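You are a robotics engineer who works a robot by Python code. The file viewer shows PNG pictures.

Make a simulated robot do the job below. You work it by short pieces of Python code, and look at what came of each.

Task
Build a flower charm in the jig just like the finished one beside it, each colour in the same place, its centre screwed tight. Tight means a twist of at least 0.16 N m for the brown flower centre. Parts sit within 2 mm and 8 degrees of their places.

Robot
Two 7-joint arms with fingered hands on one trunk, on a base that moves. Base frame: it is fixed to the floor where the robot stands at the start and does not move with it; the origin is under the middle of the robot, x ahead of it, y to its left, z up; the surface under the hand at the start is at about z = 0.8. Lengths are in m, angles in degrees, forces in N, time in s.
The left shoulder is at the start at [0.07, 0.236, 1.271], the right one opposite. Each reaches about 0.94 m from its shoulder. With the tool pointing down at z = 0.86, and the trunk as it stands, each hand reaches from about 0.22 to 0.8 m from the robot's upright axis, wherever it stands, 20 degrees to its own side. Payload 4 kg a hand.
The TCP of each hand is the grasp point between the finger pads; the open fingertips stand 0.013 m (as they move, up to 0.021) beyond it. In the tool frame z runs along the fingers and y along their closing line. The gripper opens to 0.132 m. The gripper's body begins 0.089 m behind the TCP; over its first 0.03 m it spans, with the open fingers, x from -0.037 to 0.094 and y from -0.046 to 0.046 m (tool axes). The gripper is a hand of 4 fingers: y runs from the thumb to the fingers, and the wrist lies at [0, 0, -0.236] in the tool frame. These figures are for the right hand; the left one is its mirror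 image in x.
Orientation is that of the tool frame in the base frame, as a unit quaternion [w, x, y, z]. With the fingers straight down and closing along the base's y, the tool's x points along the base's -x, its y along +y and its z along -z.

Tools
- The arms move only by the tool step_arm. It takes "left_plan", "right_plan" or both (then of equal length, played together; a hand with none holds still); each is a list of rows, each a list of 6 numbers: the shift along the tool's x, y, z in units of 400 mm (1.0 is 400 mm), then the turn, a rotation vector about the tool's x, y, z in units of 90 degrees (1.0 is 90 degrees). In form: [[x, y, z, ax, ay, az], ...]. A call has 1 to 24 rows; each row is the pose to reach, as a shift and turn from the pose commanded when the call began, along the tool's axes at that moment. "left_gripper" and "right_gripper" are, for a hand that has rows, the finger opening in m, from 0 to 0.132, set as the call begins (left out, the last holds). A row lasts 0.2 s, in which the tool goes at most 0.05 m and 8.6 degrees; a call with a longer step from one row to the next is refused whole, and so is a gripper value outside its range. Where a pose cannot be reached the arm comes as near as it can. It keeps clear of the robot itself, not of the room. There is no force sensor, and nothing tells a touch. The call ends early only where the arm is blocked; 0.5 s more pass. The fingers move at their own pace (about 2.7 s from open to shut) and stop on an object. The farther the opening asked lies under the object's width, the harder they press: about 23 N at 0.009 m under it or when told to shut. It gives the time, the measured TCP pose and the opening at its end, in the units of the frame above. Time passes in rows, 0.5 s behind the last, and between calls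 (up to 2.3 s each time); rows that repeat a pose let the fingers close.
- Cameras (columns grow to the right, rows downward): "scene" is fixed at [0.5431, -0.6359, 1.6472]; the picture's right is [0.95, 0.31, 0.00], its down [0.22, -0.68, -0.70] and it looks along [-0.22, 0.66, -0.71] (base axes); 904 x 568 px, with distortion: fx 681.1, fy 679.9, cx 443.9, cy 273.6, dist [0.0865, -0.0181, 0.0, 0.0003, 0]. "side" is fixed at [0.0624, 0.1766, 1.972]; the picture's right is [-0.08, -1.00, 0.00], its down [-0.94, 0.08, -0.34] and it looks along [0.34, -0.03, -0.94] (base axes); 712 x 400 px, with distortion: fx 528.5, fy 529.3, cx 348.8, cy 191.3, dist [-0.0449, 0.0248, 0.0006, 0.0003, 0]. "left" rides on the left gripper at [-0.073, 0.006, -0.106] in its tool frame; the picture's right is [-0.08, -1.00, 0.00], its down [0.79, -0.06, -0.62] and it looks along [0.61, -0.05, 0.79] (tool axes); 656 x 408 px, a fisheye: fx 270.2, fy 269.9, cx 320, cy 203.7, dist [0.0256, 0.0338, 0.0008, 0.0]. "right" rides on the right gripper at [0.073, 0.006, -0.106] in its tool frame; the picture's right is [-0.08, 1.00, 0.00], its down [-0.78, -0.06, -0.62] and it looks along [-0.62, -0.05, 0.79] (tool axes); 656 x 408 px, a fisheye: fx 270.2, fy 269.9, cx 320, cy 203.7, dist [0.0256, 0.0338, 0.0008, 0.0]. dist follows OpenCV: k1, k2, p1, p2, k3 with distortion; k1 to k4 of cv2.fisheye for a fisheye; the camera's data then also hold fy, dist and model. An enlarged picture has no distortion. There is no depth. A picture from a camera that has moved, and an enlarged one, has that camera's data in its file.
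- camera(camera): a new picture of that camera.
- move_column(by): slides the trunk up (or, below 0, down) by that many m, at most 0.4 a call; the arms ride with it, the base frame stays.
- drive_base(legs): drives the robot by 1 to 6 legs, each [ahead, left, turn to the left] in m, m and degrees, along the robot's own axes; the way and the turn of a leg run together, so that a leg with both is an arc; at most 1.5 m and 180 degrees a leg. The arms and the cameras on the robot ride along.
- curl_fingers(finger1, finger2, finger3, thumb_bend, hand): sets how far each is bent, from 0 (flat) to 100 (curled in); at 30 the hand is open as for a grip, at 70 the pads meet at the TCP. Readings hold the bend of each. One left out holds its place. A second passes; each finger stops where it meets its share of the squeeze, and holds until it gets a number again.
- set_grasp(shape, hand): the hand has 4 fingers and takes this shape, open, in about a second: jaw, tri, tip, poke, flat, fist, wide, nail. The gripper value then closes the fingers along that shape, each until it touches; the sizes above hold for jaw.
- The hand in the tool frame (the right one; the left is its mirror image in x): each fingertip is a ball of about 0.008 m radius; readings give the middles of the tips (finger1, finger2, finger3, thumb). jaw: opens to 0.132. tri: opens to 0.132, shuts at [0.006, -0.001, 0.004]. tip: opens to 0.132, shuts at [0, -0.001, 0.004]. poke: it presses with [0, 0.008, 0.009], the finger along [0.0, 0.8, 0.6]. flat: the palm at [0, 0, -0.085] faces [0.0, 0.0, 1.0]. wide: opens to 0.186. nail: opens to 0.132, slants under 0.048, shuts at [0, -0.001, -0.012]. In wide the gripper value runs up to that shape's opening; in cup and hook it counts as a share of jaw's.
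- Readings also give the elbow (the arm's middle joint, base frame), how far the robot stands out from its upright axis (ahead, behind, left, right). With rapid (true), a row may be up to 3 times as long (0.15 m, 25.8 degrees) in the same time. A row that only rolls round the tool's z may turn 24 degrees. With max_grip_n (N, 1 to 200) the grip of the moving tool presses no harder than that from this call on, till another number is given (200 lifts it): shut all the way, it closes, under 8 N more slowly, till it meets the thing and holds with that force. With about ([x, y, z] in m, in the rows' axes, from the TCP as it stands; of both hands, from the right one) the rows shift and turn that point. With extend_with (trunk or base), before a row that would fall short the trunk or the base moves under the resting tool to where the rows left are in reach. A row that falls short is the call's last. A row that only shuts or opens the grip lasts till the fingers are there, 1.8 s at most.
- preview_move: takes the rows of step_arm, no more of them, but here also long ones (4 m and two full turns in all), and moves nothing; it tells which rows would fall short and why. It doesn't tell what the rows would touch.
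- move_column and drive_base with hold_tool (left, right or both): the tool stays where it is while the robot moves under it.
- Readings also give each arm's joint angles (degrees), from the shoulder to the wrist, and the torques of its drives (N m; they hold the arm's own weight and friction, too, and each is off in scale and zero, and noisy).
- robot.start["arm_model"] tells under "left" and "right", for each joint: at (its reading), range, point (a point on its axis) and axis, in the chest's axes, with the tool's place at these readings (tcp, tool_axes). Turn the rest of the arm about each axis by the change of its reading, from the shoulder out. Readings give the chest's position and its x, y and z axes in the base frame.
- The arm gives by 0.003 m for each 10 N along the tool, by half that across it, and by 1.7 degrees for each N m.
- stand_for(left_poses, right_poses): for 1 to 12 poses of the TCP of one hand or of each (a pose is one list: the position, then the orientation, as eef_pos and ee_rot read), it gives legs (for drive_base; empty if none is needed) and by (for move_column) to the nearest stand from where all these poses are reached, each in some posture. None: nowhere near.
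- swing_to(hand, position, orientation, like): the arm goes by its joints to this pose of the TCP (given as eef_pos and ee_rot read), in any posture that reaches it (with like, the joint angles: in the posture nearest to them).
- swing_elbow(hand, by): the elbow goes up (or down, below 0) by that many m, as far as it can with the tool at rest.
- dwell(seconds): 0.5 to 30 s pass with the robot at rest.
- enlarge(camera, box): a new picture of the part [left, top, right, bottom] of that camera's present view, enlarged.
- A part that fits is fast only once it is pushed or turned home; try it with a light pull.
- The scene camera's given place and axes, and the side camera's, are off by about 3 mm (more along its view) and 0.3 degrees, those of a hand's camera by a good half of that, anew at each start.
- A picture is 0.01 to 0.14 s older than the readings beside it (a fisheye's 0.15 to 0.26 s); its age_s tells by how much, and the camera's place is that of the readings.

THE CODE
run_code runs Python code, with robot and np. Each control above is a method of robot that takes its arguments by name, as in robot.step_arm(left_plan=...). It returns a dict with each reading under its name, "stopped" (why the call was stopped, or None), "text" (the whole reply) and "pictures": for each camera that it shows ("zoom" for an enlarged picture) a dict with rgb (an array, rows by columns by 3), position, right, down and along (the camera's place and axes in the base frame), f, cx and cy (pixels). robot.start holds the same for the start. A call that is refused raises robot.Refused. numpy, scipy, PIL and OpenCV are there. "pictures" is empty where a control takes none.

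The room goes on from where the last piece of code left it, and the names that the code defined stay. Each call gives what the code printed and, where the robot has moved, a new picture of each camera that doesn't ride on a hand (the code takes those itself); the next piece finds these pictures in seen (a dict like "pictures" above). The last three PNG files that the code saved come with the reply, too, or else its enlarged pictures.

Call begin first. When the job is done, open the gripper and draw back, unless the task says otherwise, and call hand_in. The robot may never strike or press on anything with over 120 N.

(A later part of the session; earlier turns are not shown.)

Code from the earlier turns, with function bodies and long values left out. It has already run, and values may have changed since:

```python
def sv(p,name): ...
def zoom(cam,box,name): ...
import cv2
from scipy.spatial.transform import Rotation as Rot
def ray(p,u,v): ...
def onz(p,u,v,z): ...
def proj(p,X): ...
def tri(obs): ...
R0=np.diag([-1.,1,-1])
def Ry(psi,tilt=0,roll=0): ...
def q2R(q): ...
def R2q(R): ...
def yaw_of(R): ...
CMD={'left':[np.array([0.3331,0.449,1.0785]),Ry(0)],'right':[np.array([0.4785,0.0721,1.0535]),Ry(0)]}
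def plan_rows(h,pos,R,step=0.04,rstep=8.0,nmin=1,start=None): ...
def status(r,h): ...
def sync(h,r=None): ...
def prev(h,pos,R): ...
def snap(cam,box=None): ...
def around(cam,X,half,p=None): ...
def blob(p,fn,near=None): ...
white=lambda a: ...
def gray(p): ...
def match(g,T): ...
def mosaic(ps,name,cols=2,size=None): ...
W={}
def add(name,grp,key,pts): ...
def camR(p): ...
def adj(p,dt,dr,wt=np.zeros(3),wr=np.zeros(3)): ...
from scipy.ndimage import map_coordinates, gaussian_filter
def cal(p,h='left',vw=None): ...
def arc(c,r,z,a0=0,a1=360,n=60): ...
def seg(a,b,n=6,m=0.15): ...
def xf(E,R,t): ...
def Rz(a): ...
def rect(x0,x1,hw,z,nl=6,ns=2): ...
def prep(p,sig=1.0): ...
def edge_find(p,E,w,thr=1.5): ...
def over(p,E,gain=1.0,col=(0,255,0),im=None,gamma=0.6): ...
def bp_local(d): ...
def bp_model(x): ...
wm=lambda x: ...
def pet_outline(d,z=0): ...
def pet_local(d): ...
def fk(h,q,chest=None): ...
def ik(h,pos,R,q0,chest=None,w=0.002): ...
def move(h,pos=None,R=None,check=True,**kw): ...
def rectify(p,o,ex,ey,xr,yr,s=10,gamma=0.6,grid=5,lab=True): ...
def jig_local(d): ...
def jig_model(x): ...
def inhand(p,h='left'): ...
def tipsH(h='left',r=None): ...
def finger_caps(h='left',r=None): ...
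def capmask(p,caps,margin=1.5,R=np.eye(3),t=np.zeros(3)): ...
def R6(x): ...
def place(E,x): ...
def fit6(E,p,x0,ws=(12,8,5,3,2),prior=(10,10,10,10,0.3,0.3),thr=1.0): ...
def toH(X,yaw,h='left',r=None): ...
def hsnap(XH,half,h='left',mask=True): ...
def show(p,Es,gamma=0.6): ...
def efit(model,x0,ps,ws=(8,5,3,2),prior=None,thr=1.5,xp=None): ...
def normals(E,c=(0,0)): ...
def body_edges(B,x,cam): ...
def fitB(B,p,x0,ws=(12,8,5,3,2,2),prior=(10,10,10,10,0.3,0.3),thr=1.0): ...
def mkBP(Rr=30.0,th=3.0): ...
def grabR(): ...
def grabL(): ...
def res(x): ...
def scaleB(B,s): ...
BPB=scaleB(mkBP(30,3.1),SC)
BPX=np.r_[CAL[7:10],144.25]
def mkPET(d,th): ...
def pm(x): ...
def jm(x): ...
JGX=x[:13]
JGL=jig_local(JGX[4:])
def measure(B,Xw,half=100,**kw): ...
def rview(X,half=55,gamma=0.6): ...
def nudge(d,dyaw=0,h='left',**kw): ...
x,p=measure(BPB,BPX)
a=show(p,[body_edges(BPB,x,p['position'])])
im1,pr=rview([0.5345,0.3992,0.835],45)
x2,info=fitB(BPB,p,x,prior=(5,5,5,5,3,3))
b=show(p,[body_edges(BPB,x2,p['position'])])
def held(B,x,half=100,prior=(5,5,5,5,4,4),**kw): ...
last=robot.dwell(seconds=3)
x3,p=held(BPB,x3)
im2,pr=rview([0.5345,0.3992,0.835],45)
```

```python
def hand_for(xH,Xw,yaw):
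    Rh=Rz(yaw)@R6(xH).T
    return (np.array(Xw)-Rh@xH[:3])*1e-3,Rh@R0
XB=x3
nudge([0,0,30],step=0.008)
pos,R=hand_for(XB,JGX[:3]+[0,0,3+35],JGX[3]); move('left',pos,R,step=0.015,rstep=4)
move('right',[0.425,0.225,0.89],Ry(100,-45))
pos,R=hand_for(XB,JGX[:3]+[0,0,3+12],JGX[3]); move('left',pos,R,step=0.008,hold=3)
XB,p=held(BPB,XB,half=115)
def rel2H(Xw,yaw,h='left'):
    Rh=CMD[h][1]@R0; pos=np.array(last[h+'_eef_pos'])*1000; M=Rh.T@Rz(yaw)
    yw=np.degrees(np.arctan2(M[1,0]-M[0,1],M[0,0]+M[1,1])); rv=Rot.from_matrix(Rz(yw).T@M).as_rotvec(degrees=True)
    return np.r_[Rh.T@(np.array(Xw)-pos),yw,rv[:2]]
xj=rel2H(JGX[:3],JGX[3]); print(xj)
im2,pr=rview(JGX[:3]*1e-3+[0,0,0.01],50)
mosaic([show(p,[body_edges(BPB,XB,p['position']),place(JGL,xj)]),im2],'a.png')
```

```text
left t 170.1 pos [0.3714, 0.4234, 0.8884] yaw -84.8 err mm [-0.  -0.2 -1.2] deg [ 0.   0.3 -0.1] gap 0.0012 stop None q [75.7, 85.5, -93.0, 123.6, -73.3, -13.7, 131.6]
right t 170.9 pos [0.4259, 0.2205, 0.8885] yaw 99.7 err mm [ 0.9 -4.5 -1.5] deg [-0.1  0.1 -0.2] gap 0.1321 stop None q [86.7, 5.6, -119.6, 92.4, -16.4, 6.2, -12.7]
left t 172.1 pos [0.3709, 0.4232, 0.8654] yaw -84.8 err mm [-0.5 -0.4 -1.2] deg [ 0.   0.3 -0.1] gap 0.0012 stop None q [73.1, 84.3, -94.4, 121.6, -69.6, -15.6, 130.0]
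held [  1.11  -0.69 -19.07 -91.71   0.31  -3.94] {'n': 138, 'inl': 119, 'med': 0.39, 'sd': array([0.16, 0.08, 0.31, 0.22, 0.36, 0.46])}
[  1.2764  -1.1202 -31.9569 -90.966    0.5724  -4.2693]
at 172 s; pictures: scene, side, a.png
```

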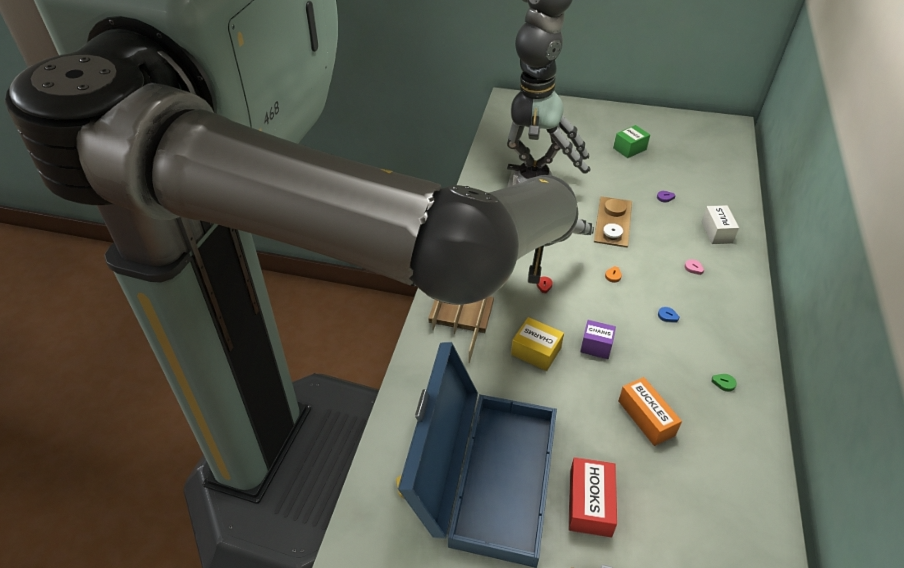

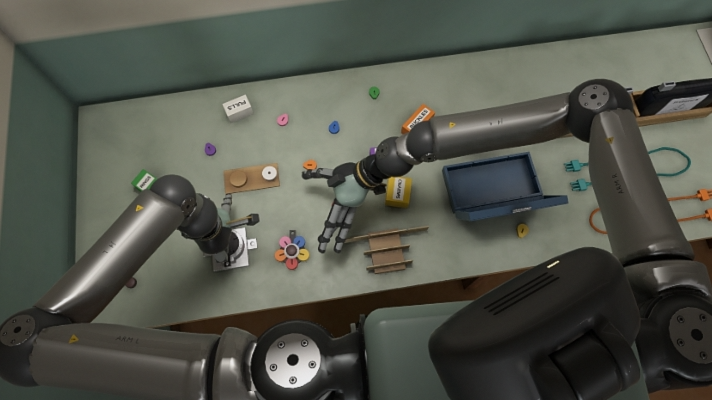

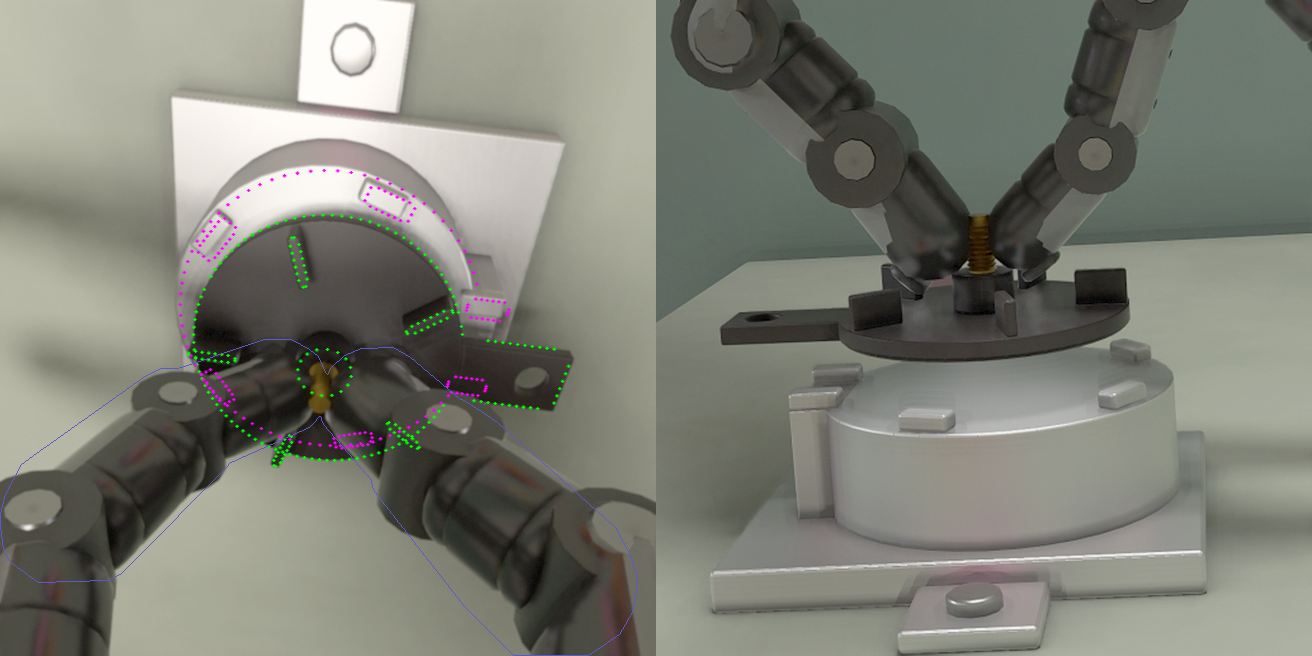

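```python
def jbase(d):
    x0,x1,hw,z,ew,el,ez=d
    E=[seg((x0,hw,z),(x1,hw,z),16,0.04),seg((x0,-hw,z),(x1,-hw,z),16,0.04),seg((x0,-hw,z),(x0,hw,z),16,0.04),seg((x1,-hw,z),(x1,hw,z),16,0.04)]
    for s in (1,-1): E+=[seg((ew,s*(hw+2),ez),(ew,s*el,ez),5),seg((-ew,s*(hw+2),ez),(-ew,s*el,ez),5),seg((-ew,s*el,ez),(ew,s*el,ez),5)]
    return np.concatenate(E)
ps=[cal(W[y]['jg']) for y in [0,90,180,270]]
def jm(x): return [place(np.r_[JGL,jbase(x[:7])],np.r_[JGX[:3]+x[7+4*k:10+4*k],JGX[3]+x[10+4*k],0,0]) for k in range(4)]
x,info=efit(jm,np.r_[-39.5,49.8,39.4,-23.7,11,60,-27,[1.13,0.34,0,0,-0.65,0.32,0,0,0,-0.77,-0.17,0,-0.44,0.1,0.17,0]],ps,ws=(8,5,4,3,2,2),thr=1.0,prior=[2]*7+[0.3,0.3,0.3,0.1]*4); print(x,info); JBD=x[:7]; JALL=np.r_[JGL,jbase(JBD)]
mosaic([over(p_,e,gamma=0.8) for p_,e in zip(ps,jm(x))],'b.png')
def hullmask(p,P,dil=4):
    m=np.zeros(p['rgb'].shape[:2],np.uint8); uv=np.clip(proj(p,P[:,:3]*1e-3),-4000,4000)
    cv2.fillConvexPoly(m,cv2.convexHull(uv.astype(np.int32)),1); return cv2.dilate(m,np.ones((2*dil+1,2*dil+1),np.uint8))>0
def bodymask(p,B,x,dil=4):
    m=False
    for E,n,th,md in B:
        if n is not None: m=m|hullmask(p,place(np.r_[E,E-[0,0,th,0,0,0]],x),dil)
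    return m
def jig_in(p,extra=False):
    xj=rel2H(JGX[:3],JGX[3]); q=dict(p); q['mask']=p['mask']|extra
    cyl=hullmask(p,place(np.r_[arc((0,0),34.6,0),arc((0,0),34.6,-23.7)],xj),3)
    Eb=jbase(JBD); uv=proj(p,place(Eb,xj)[:,:3]*1e-3).astype(int); vis=~cyl[np.clip(uv[:,1],0,655),np.clip(uv[:,0],0,655)]
    E=np.r_[JGL,Eb[vis]]; x,info=fit6(E,q,xj,ws=(8,5,3,2,2),prior=(3,3,3,1,0.2,0.2)); print('jig',np.round(x,2),info); return x,E
def relpose(xa,xb):
    R=R6(xb).T@R6(xa); yw=np.degrees(np.arctan2(R[1,0]-R[0,1],R[0,0]+R[1,1]))
    return np.r_[R6(xb).T@(xa[:3]-xb[:3]),yw,Rot.from_matrix(Rz(yw).T@R).as_rotvec(degrees=True)[:2]]
xj,E=jig_in(p,bodymask(p,BPB,XB)); print('rel',relpose(XB,xj))
mosaic([show(p,[body_edges(BPB,XB,p['position']),place(E,xj)],gamma=0.8)],'a.png',cols=1)
```

```text
[-39.4373  50.0308  39.3888 -23.3787  11.9487  61.6098 -27.6084   1.139    0.38     0.0272   0.0249  -0.7244   0.4169   0.1615  -0.0022  -0.1396  -0.7102
  -0.1598   0.0175  -0.4151   0.1601   0.103   -0.0344] {'n': 1033, 'inl': 741, 'med': 0.56, 'sd': array([0.08, 0.09, 0.06, 0.18, 0.08, 0.18])}
jig [  1.54   0.3  -33.46 -90.97   0.48  -4.19] {'n': 138, 'inl': 96, 'med': 0.64, 'sd': array([0.12, 0.1 , 0.41, 0.16, 0.18, 0.17])}
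rel [ 2.0416 -0.2895 14.2864 -0.7329 -0.2225  0.2478]
at 172 s; pictures: b.png, a.png
```

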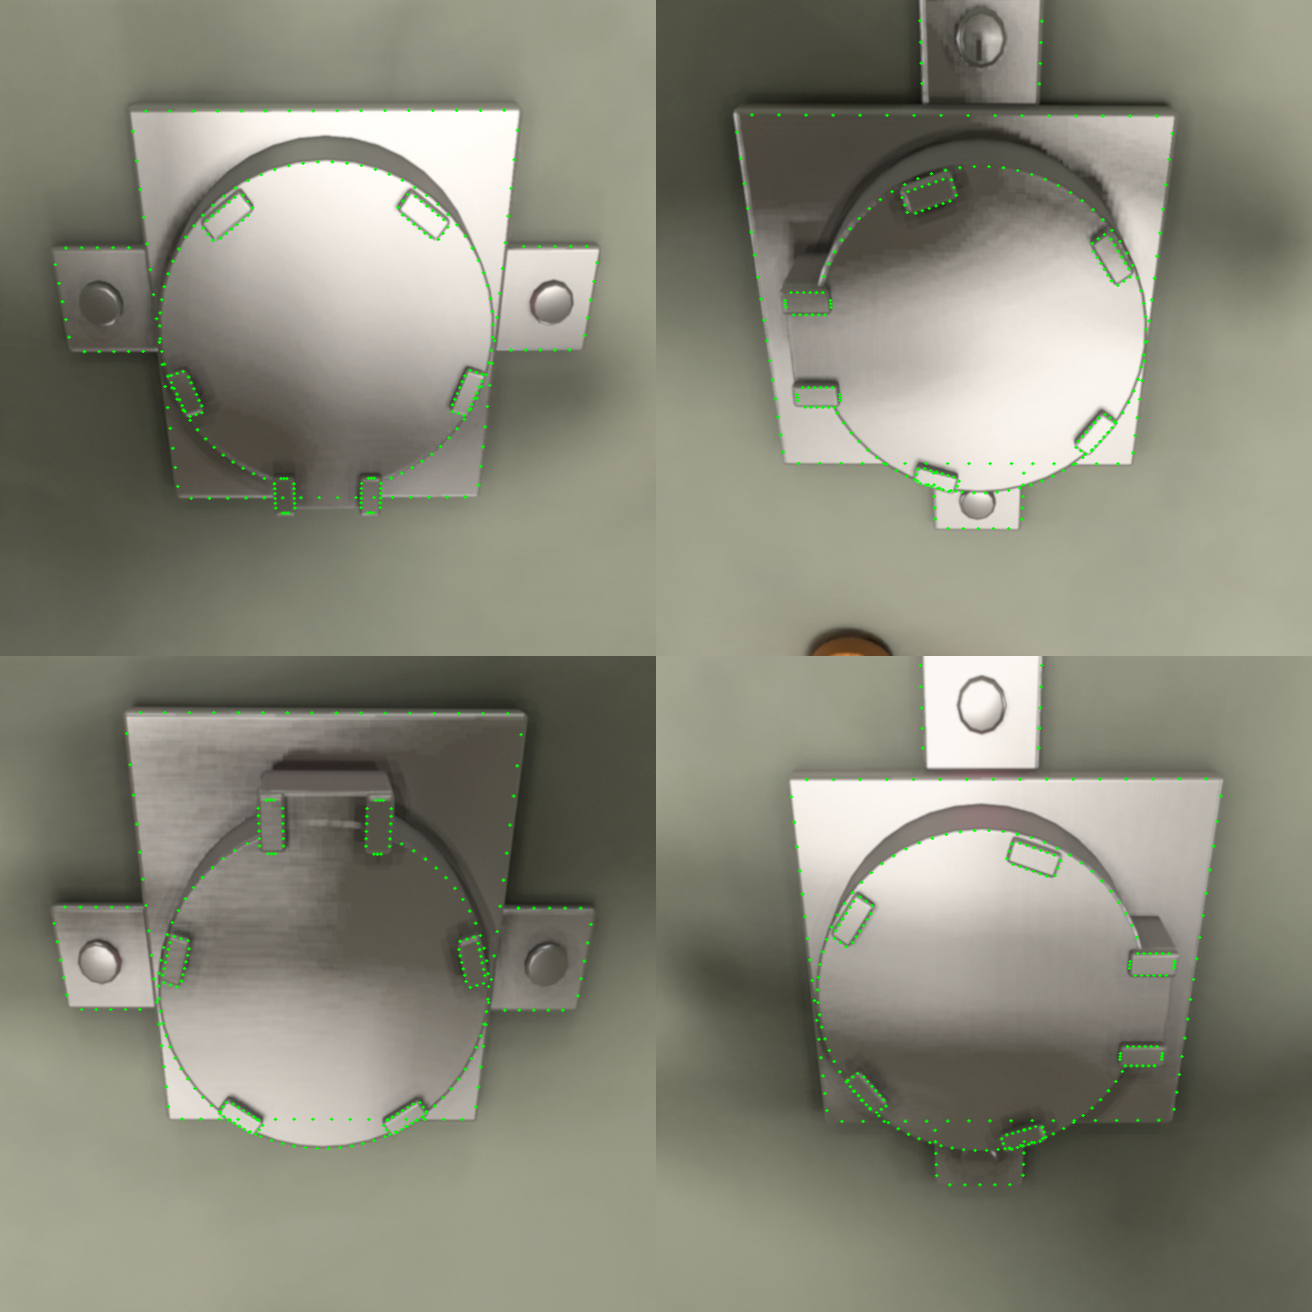

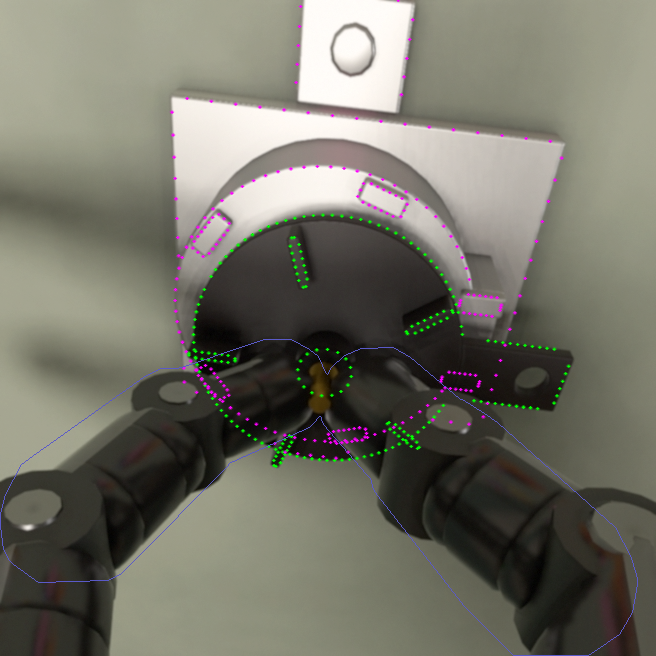

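```python
def wmove(dw,dyaw=0,piv=None,h='left',**kw):
    kw.setdefault('hold',3); kw.setdefault('step',0.003); kw.setdefault('verbose',False)
    pos=CMD[h][0].copy()
    if piv is not None:
        c=CMD[h][1]@R0@np.array(piv[:3])*1e-3; pos=pos+c-Rz(dyaw)@c
    return move(h,pos+np.array(dw,float)*1e-3,Rz(dyaw)@CMD[h][1],**kw)
def plate_rel():
    global XB,p,xj,E
    XB,p=held(BPB,XB,half=115,prior=(2,2,1,2,1,1)); xj,E=jig_in(p,bodymask(p,BPB,XB)); rel=relpose(XB,xj); print('rel',np.round(rel,2)); return rel
rel=relpose(XB,xj)
wmove(Rz(JGX[3])@[-rel[0],-rel[1],7.3-rel[2]],-rel[3],XB); rel=plate_rel()
wmove(Rz(JGX[3])@[-rel[0],-rel[1],6.5-rel[2]],-rel[3],XB); rel=plate_rel()
im2,pr=rview(JGX[:3]*1e-3+[0,0,0.005],45)
mosaic([show(p,[body_edges(BPB,XB,p['position']),place(E,xj)],gamma=0.8),im2],'a.png')
```

```text
held [  1.16  -0.65 -19.   -91.76   0.28  -3.91] {'n': 139, 'inl': 121, 'med': 0.42, 'sd': array([0.15, 0.08, 0.3 , 0.21, 0.34, 0.43])}
jig [  0.4   -1.86 -26.37 -91.51   0.49  -4.19] {'n': 134, 'inl': 96, 'med': 0.54, 'sd': array([0.11, 0.09, 0.34, 0.15, 0.16, 0.17])}
rel [-0.69  0.79  7.44 -0.24 -0.23  0.28]
held [  1.2   -0.7  -18.92 -91.7    0.3   -3.91] {'n': 142, 'inl': 114, 'med': 0.42, 'sd': array([0.15, 0.08, 0.31, 0.21, 0.34, 0.43])}
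jig [  1.78  -0.85 -25.31 -92.08   0.52  -4.24] {'n': 143, 'inl': 113, 'med': 0.49, 'sd': array([0.1 , 0.08, 0.3 , 0.13, 0.15, 0.16])}
rel [ 0.34 -0.53  6.39  0.39 -0.2   0.33]
at 174 s; pictures: scene, side, a.png
```

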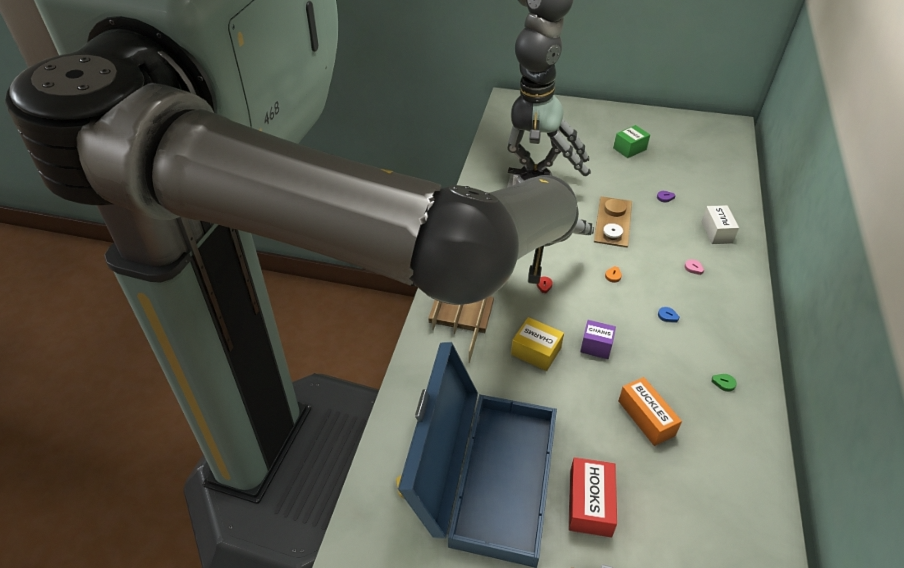

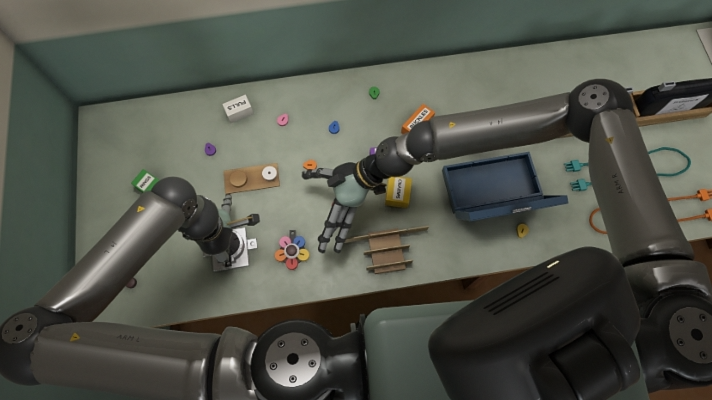

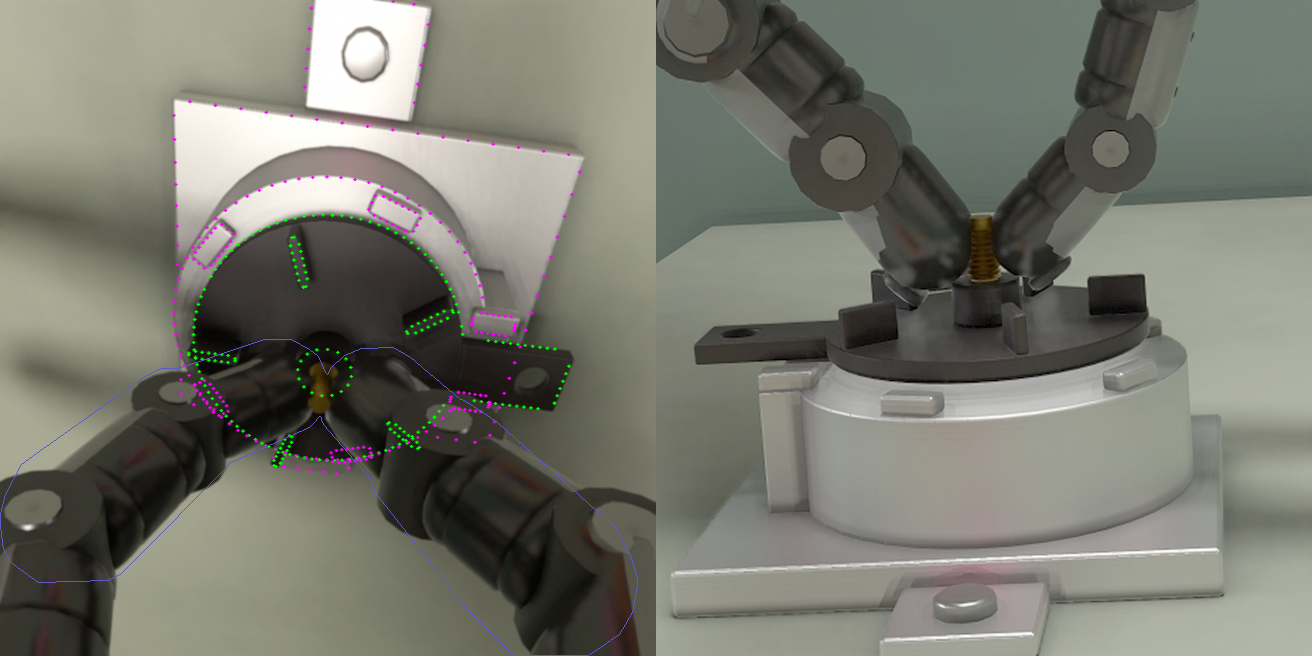

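```python
def prep(p,sig=1.0):
    if '_g' not in p: p['_g']=gaussian_filter(p['rgb'].astype(np.float32)*1.5,(sig,sig,0))
    return p['_g']
rel=plate_rel()
wmove(Rz(JGX[3])@[-0.25,0,-1.8]); rel=plate_rel()
im2,pr=rview(JGX[:3]*1e-3+[0,0,0.005],45)
q=hsnap(XB+[15,0,0,0,0,0],60)
mosaic([show(p,[body_edges(BPB,XB,p['position']),place(E,xj)],gamma=0.8),im2,q],'a.png')
```

```text
held [  1.39  -0.75 -18.58 -91.62   0.32  -4.16] {'n': 142, 'inl': 116, 'med': 0.41, 'sd': array([0.15, 0.08, 0.3 , 0.19, 0.34, 0.39])}
jig [  1.75  -0.84 -25.33 -92.09   0.52  -4.24] {'n': 140, 'inl': 108, 'med': 0.52, 'sd': array([0.1 , 0.08, 0.31, 0.14, 0.15, 0.16])}
rel [ 0.42 -0.3   6.74  0.48 -0.16  0.09]
held [  1.41  -0.69 -18.52 -91.68   0.28  -4.11] {'n': 140, 'inl': 118, 'med': 0.42, 'sd': array([0.15, 0.08, 0.31, 0.2 , 0.35, 0.39])}
jig [  1.41  -2.13 -24.17 -92.1    0.52  -4.27] {'n': 134, 'inl': 106, 'med': 0.47, 'sd': array([0.1 , 0.08, 0.28, 0.14, 0.15, 0.16])}
rel [-1.02 -0.    5.74  0.42 -0.2   0.16]
at 175 s; pictures: scene, side, a.png
```

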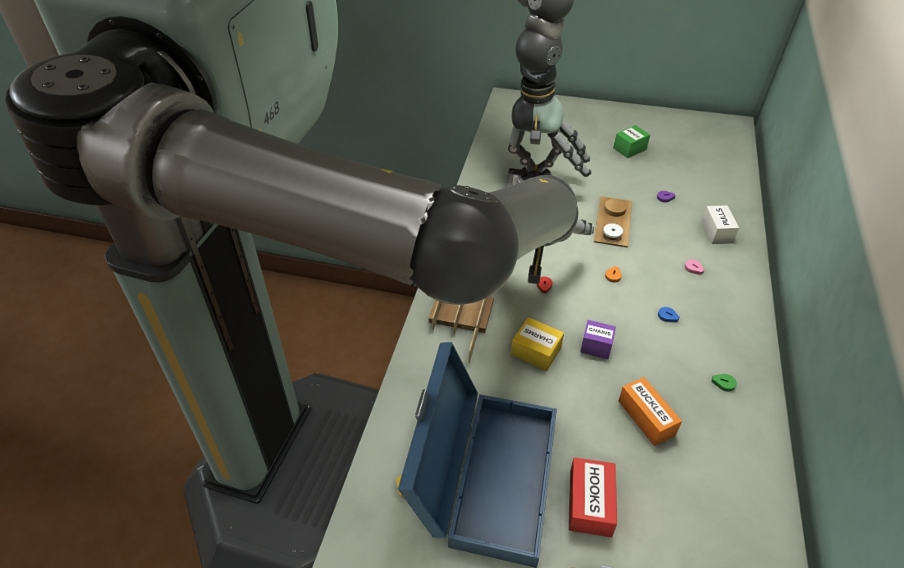

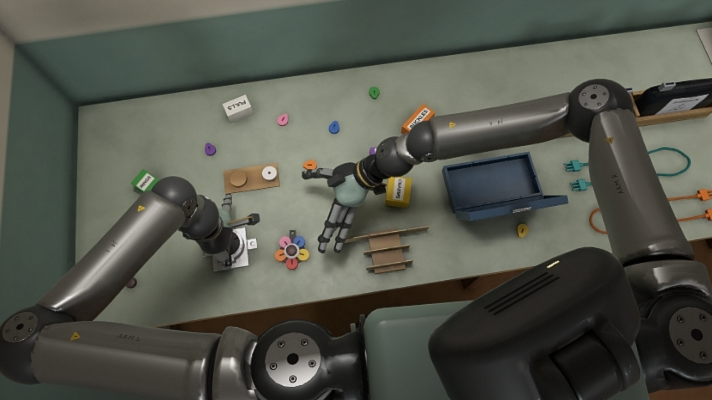

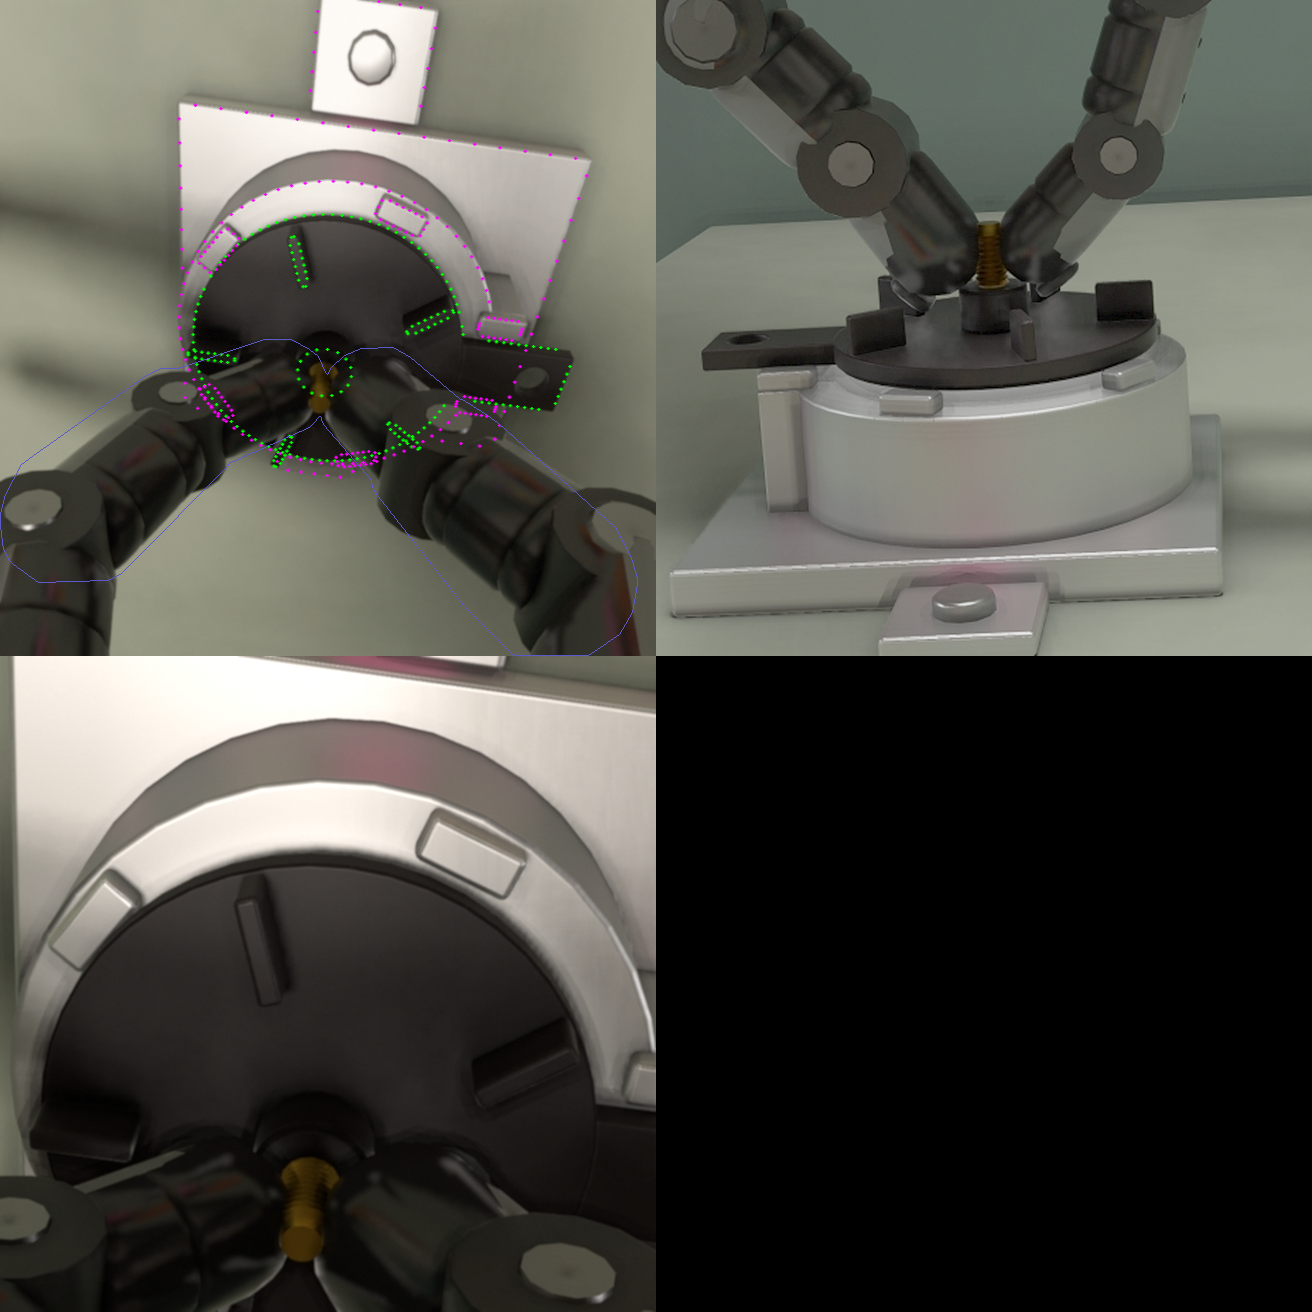

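```python
import io,contextlib
def quiet(f,*a,**k):
    with contextlib.redirect_stdout(io.StringIO()): return f(*a,**k)
def hand_in_jig():
    p=hsnap(XB,115); xj,E=quiet(jig_in,p,bodymask(p,BPB,XB)); rel=relpose(XB,xj); return Rz(JGX[3])@rel[:3],rel[3]
wmove([0,0,5]); c0=CMD['left'][0].copy(); LOG=[]
def trial(d,**kw):
    wmove(d,**kw); v,yw=hand_in_jig(); c=(CMD['left'][0]-c0)*1000
    print(np.array(d),'t',last['time_s'],'cmd',np.round(c,2),'vis',np.round(v,2),'err',np.round(v-c,2),'yaw %.2f'%yw,last['left_joint angles'],last['chest position'])
for d in [(0,0,0),(0,0,0),(0,0,0),(0.3,0,0),(0.3,0,0),(0.3,0,0),(0.3,0,0),(-0.3,0,0),(-0.3,0,0),(-0.3,0,0),(-0.3,0,0),(0,0.3,0),(0,0.3,0),(0,0.3,0),(0,-0.3,0),(0,-0.3,0),(0,-0.3,0),(0,0,0.5),(0,0,0.5),(0,0,0.5),(0,0,-0.5),(0,0,-0.5),(0,0,-0.5),(0,0,-0.5),(0,0,-0.5)]: trial(d)
for i in range(3):
    last=robot.dwell(seconds=1.5); print(hand_in_jig())
```

```text
[0 0 0] t 177.2 cmd [0. 0. 0.] vis [ 1.53 -0.12 10.09] err [ 1.53 -0.12 10.09] yaw 0.47 [72.3, 83.8, -94.4, 120.9, -68.7, -16.2, 130.6] [0.0038, 0.0025, 1.2904]
[0 0 0] t 178.1 cmd [0. 0. 0.] vis [ 1.56 -0.13 10.34] err [ 1.56 -0.13 10.34] yaw 0.43 [72.3, 83.8, -94.4, 120.9, -68.7, -16.2, 130.6] [0.0038, 0.0025, 1.2904]
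[0 0 0] t 179.0 cmd [0. 0. 0.] vis [ 1.57 -0.11 10.31] err [ 1.57 -0.11 10.31] yaw 0.43 [72.3, 83.8, -94.4, 120.9, -68.7, -16.2, 130.6] [0.0038, 0.0025, 1.2904]
[0.3 0.  0. ] t 179.9 cmd [0.3 0.  0. ] vis [ 1.6   0.48 11.19] err [ 1.3   0.48 11.19] yaw 0.41 [72.4, 83.9, -94.3, 120.9, -68.8, -16.1, 130.5] [0.0038, 0.0025, 1.2904]
[0.3 0.  0. ] t 180.8 cmd [0.6 0.  0. ] vis [ 0.95 -0.1  10.79] err [ 0.35 -0.1  10.79] yaw 0.45 [72.3, 83.9, -94.3, 121.1, -68.7, -16.2, 130.6] [0.0038, 0.0025, 1.2904]
[0.3 0.  0. ] t 181.7 cmd [0.9 0.  0. ] vis [ 0.98  0.48 11.89] err [ 0.08  0.48 11.89] yaw 0.39 [72.4, 84.1, -94.2, 121.1, -68.8, -16.1, 130.6] [0.0038, 0.0025, 1.2904]
[0.3 0.  0. ] t 182.6 cmd [1.2 0.  0. ] vis [ 1.01  0.44 11.93] err [-0.19  0.44 11.93] yaw 0.40 [72.4, 84.1, -94.2, 121.1, -68.8, -16.1, 130.6] [0.0038, 0.0025, 1.2904]
[-0.3  0.   0. ] t 183.5 cmd [0.9 0.  0. ] vis [ 1.3   0.16 10.4 ] err [ 0.4   0.16 10.4 ] yaw 0.43 [72.3, 83.9, -94.3, 120.9, -68.7, -16.2, 130.5] [0.0037, 0.0025, 1.2904]
[-0.3  0.   0. ] t 184.4 cmd [0.6 0.  0. ] vis [ 1.37  0.73 11.49] err [ 0.77  0.73 11.49] yaw 0.41 [72.4, 84.0, -94.2, 121.0, -68.8, -16.1, 130.5] [0.0038, 0.0025, 1.2904]
[-0.3  0.   0. ] t 185.3 cmd [0.3 0.  0. ] vis [ 0.45  1.06 11.28] err [ 0.15  1.06 11.28] yaw 0.39 [72.3, 84.2, -94.2, 121.0, -68.7, -16.1, 130.4] [0.0038, 0.0025, 1.2904]
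[-0.3  0.   0. ] t 186.2 cmd [0. 0. 0.] vis [-0.16  0.38 11.13] err [-0.16  0.38 11.13] yaw 0.36 [72.2, 84.2, -94.3, 121.2, -68.7, -16.2, 130.5] [0.0038, 0.0025, 1.2904]
[0.  0.3 0. ] t 187.1 cmd [0.  0.3 0. ] vis [-0.15  0.48 11.13] err [-0.15  0.18 11.13] yaw 0.36 [72.2, 84.2, -94.3, 121.2, -68.7, -16.2, 130.5] [0.0037, 0.0025, 1.2904]
[0.  0.3 0. ] t 188.0 cmd [0.  0.6 0. ] vis [-0.15  0.46 11.12] err [-0.15 -0.14 11.12] yaw 0.38 [72.2, 84.2, -94.3, 121.2, -68.7, -16.2, 130.5] [0.0037, 0.0025, 1.2904]
[0.  0.3 0. ] t 188.9 cmd [0.  0.9 0. ] vis [-0.06  1.36 10.9 ] err [-0.06  0.46 10.9 ] yaw 0.40 [72.2, 84.2, -94.3, 121.1, -68.6, -16.2, 130.3] [0.0037, 0.0025, 1.2904]
[ 0.  -0.3  0. ] t 189.8 cmd [0.  0.6 0. ] vis [-0.06  1.35 10.88] err [-0.06  0.75 10.88] yaw 0.38 [72.2, 84.2, -94.3, 121.1, -68.6, -16.2, 130.3] [0.0037, 0.0025, 1.2904]
[ 0.  -0.3  0. ] t 190.7 cmd [0.  0.3 0. ] vis [ 0.22  0.55 11.83] err [ 0.22  0.25 11.83] yaw 0.38 [72.2, 84.2, -94.2, 121.3, -68.7, -16.2, 130.5] [0.0037, 0.0025, 1.2904]
[ 0.  -0.3  0. ] t 191.6 cmd [0. 0. 0.] vis [-0.24  0.45 11.49] err [-0.24  0.45 11.49] yaw 0.42 [72.2, 84.2, -94.2, 121.2, -68.7, -16.2, 130.5] [0.0037, 0.0025, 1.2904]
[0.  0.  0.5] t 192.5 cmd [0.  0.  0.5] vis [-0.21  0.47 11.46] err [-0.21  0.47 10.96] yaw 0.42 [72.2, 84.2, -94.2, 121.2, -68.7, -16.2, 130.5] [0.0037, 0.0025, 1.2904]
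[0.  0.  0.5] t 193.4 cmd [0. 0. 1.] vis [ 0.05  0.85 12.36] err [ 0.05  0.85 11.36] yaw 0.39 [72.3, 84.2, -94.1, 121.2, -68.9, -16.1, 130.5] [0.0038, 0.0025, 1.2904]
[0.  0.  0.5] t 194.3 cmd [0.  0.  1.5] vis [ 0.23  0.74 12.19] err [ 0.23  0.74 10.69] yaw 0.38 [72.3, 84.2, -94.1, 121.2, -68.9, -16.1, 130.5] [0.0037, 0.0025, 1.2904]
[ 0.   0.  -0.5] t 195.2 cmd [0. 0. 1.] vis [ 0.55  0.48 10.71] err [0.55 0.48 9.71] yaw 0.40 [72.2, 84.1, -94.2, 121.1, -68.7, -16.2, 130.5] [0.0037, 0.0025, 1.2904]
[ 0.   0.  -0.5] t 196.1 cmd [0.  0.  0.5] vis [ 0.55  0.49 10.81] err [ 0.55  0.49 10.31] yaw 0.43 [72.2, 84.1, -94.2, 121.1, -68.7, -16.2, 130.5] [0.0038, 0.0025, 1.2904]
[ 0.   0.  -0.5] t 197.0 cmd [0. 0. 0.] vis [ 0.54  0.47 10.79] err [ 0.54  0.47 10.79] yaw 0.42 [72.2, 84.1, -94.2, 121.1, -68.7, -16.2, 130.5] [0.0037, 0.0025, 1.2904]
[ 0.   0.  -0.5] t 197.9 cmd [ 0.   0.  -0.5] vis [ 0.54  0.45 10.81] err [ 0.54  0.45 11.31] yaw 0.42 [72.2, 84.1, -94.2, 121.1, -68.7, -16.2, 130.5] [0.0038, 0.0025, 1.2904]
[ 0.   0.  -0.5] t 198.8 cmd [ 0.  0. -1.] vis [0.83 0.11 9.63] err [ 0.83  0.11 10.63] yaw 0.38 [72.0, 83.9, -94.2, 120.9, -68.5, -16.3, 130.5] [0.0037, 0.0025, 1.2904]
(array([0.8844, 0.1312, 9.771 ]), np.float64(0.39372310335427135))
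(array([0.8836, 0.1432, 9.6773]), np.float64(0.39232339003957023))
(array([0.8731, 0.1364, 9.7359]), np.float64(0.4016617140456403))
at 203 s; pictures: scene, side, 384_zoom.png, 386_zoom.png, 388_zoom.png
```

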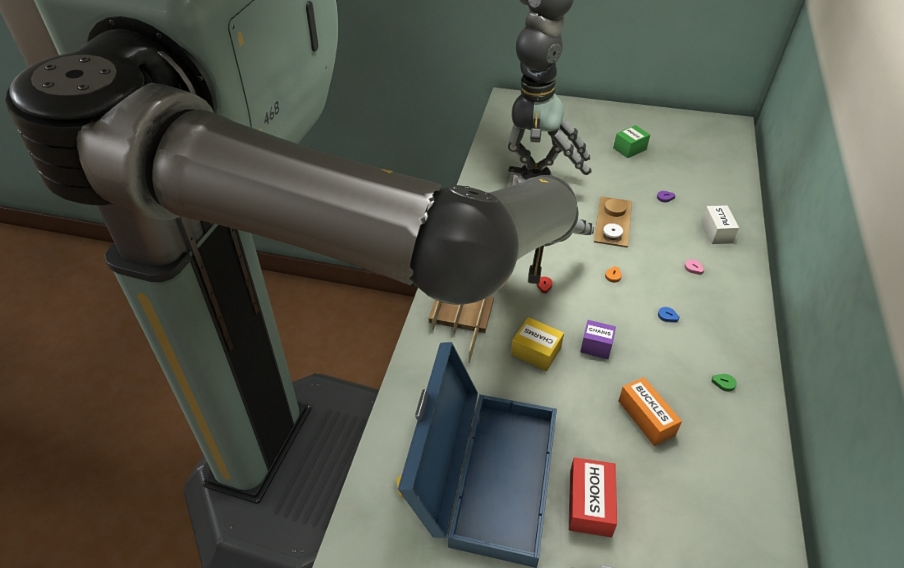

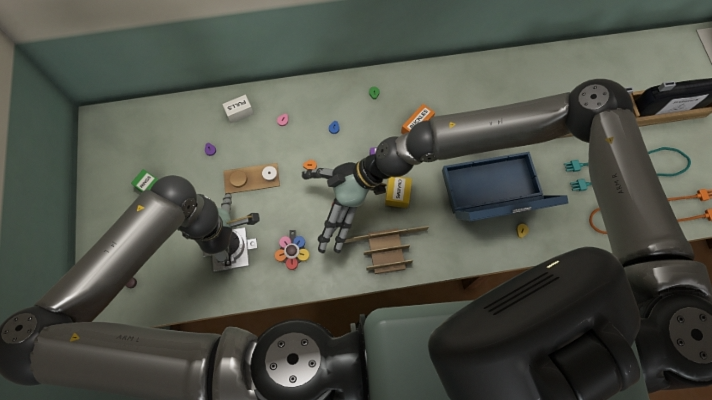

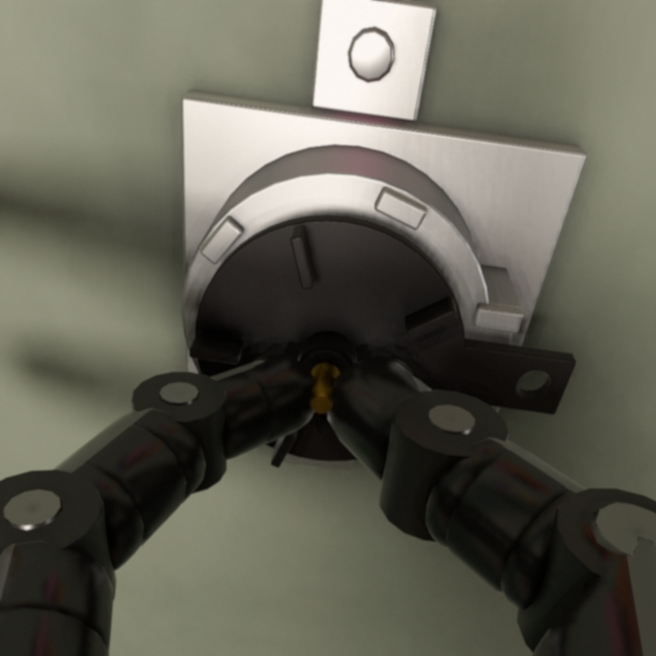

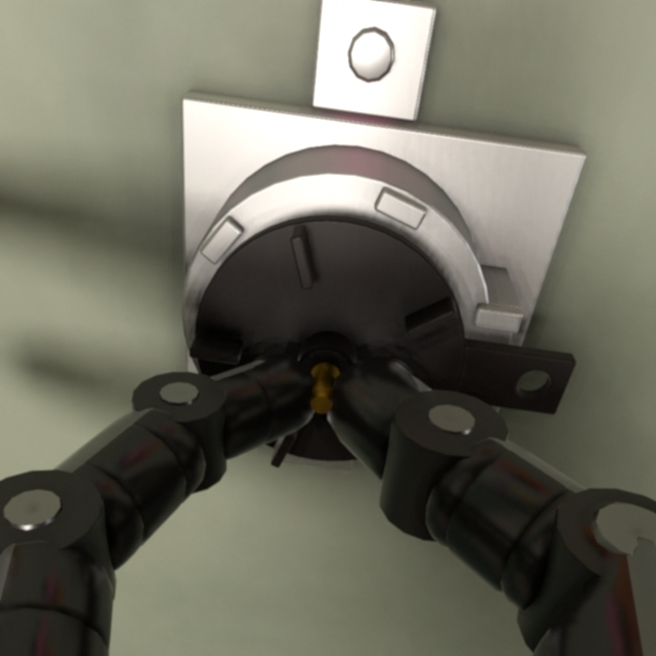

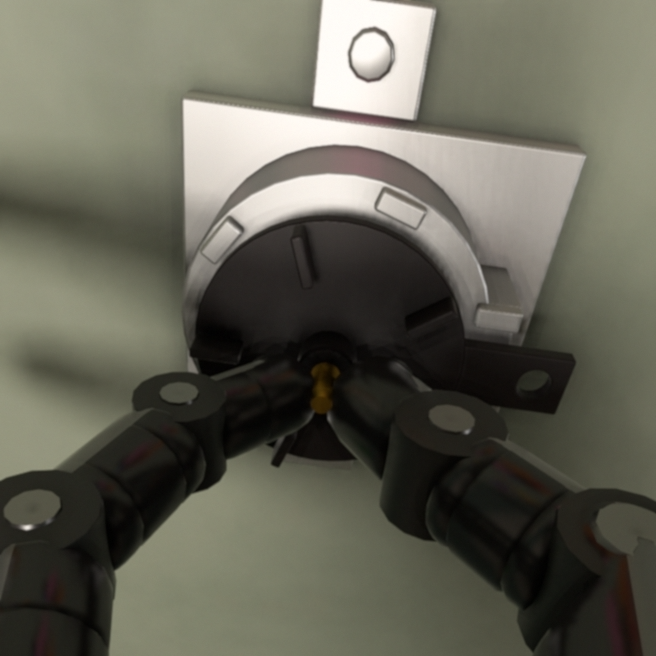

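```python
def column(dz):
    global last
    last=robot.move_column(by=dz*1e-3)
    for h in CMD: CMD[h][0]=CMD[h][0]+[0,0,dz*1e-3]
    if last['stopped']: print('STOP',last['stopped'])
    return last
print(hand_in_jig())
for dz in [3,-1,-1,-1,2,-2]:
    column(dz); v,yw=hand_in_jig(); print(dz,last['time_s'],np.round(v,2),'%.2f'%yw,last['left_joint angles'],last['chest position'])
print(last['text'][:300]); sv(snap('left'),'a.png')
```

```text
(array([0.8798, 0.1299, 9.7529]), np.float64(0.39486291535126944))
3 204.0 [ 0.98  0.66 12.16] 0.38 [74.3, 83.7, -96.6, 120.7, -68.4, -16.0, 130.5] [0.004, 0.0027, 1.2937]
-1 204.6 [ 1.23  0.59 12.35] 0.36 [74.1, 83.8, -96.7, 120.7, -68.2, -16.1, 130.4] [0.004, 0.0027, 1.2937]
-1 205.2 [ 1.1   0.44 11.6 ] 0.41 [74.0, 83.6, -96.7, 120.5, -68.0, -16.2, 130.4] [0.004, 0.0027, 1.2937]
-1 206.0 [ 1.55  0.33 10.42] 0.39 [76.6, 83.8, -99.1, 120.7, -68.1, -15.9, 130.5] [0.0041, 0.0022, 1.2915]
2 206.6 [ 0.98  0.87 10.3 ] 0.41 [76.7, 83.8, -98.9, 120.9, -68.4, -15.8, 130.7] [0.0041, 0.0021, 1.2916]
-2 207.2 [ 1.6   0.29 11.23] 0.43 [76.5, 83.6, -99.1, 120.6, -68.1, -16.0, 130.6] [0.0042, 0.0021, 1.2916]
time_s: 207.2
left_eef_pos: [0.3741, 0.4235, 0.86]
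left_ee_rot: [0.022, 0.667, 0.744, 0.03]
left_finger_gap: 0.0027
left_shape: tip
left_bend: [9.0, 70.0, 15.0, 69.0]
left_fingertips: [[-0.0228, 0.0942, -0.0052], [0.0, 0.0075, 0.0056], [0.0227, 0.0903, -0.0031], [0.0, -0.0109, 0.0029]]
left_joint an
at 207 s; pictures: scene, side, a.png
```

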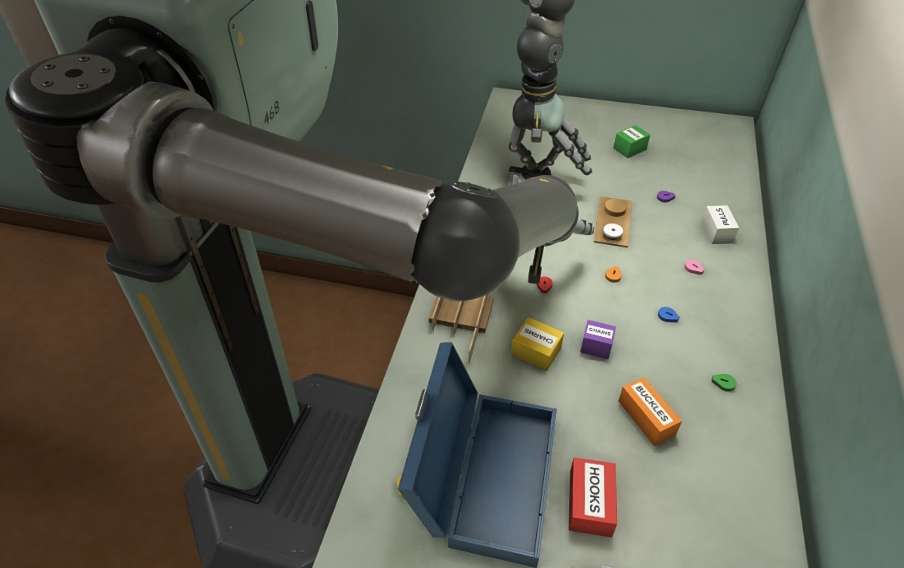

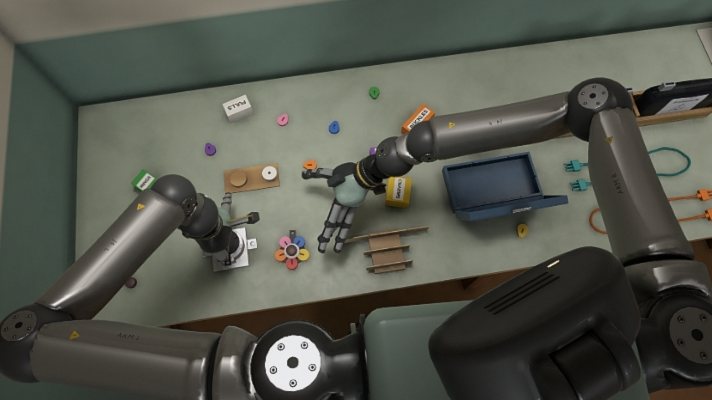

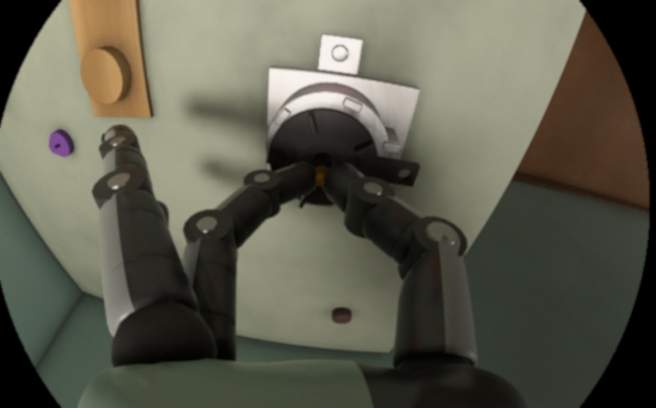

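```python
ER=[]
def goto_rel(target):
    # target: wanted plate position relative to the jig top middle (world axes, mm)
    e=np.mean(ER[-5:],0); c=np.array(target)-e
    wmove(c-CMD['left'][0]*1000)
    rel=quiet(plate_rel); v=Rz(JGX[3])@rel[:3]; ER.append(v-CMD['left'][0]*1000); print(target,'vis',np.round(v,2),'ang',np.round(rel[3:],2),'held',np.round(XB,1)); return v
wmove([0,0,1.5],-0.4,XB); v,_=hand_in_jig(); ER.append(v-CMD['left'][0]*1000)
for z in [10,8.5,7.2,6.0,4.5,3.0]: goto_rel([0,0,z])
im2,pr=rview(JGX[:3]*1e-3+[0,0,0.005],45)
mosaic([show(p,[body_edges(BPB,XB,p['position']),place(E,xj)],gamma=0.8),im2],'a.png')
```

```text
[0, 0, 10] vis [ 0.82  0.15 10.32] ang [-0.76 -0.24  0.18] held [  1.3  -1.  -18.5 -92.3   0.3  -4. ]
[0, 0, 8.5] vis [0.13 0.89 8.46] ang [-0.73 -0.18  0.13] held [  1.4  -1.1 -18.4 -92.3   0.4  -4.1]
[0, 0, 7.2] vis [0.25 0.37 7.51] ang [-0.63 -0.13 -0.06] held [  1.6  -1.1 -18.1 -92.2   0.4  -4.3]
[0, 0, 6.0] vis [-0.35 -0.23  6.26] ang [-0.64 -0.13 -0.02] held [  1.5  -1.1 -18.1 -92.2   0.4  -4.2]
[0, 0, 4.5] vis [-0.88 -0.08  4.35] ang [-0.62 -0.72  0.12] held [  1.2  -1.  -18.2 -92.2  -0.2  -4.1]
[0, 0, 3.0] vis [-0.85  0.42  2.52] ang [-0.69 -0.25  0.26] held [  1.3  -1.  -18.5 -92.3   0.3  -3.9]
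at 214 s; pictures: scene, side, a.png
```

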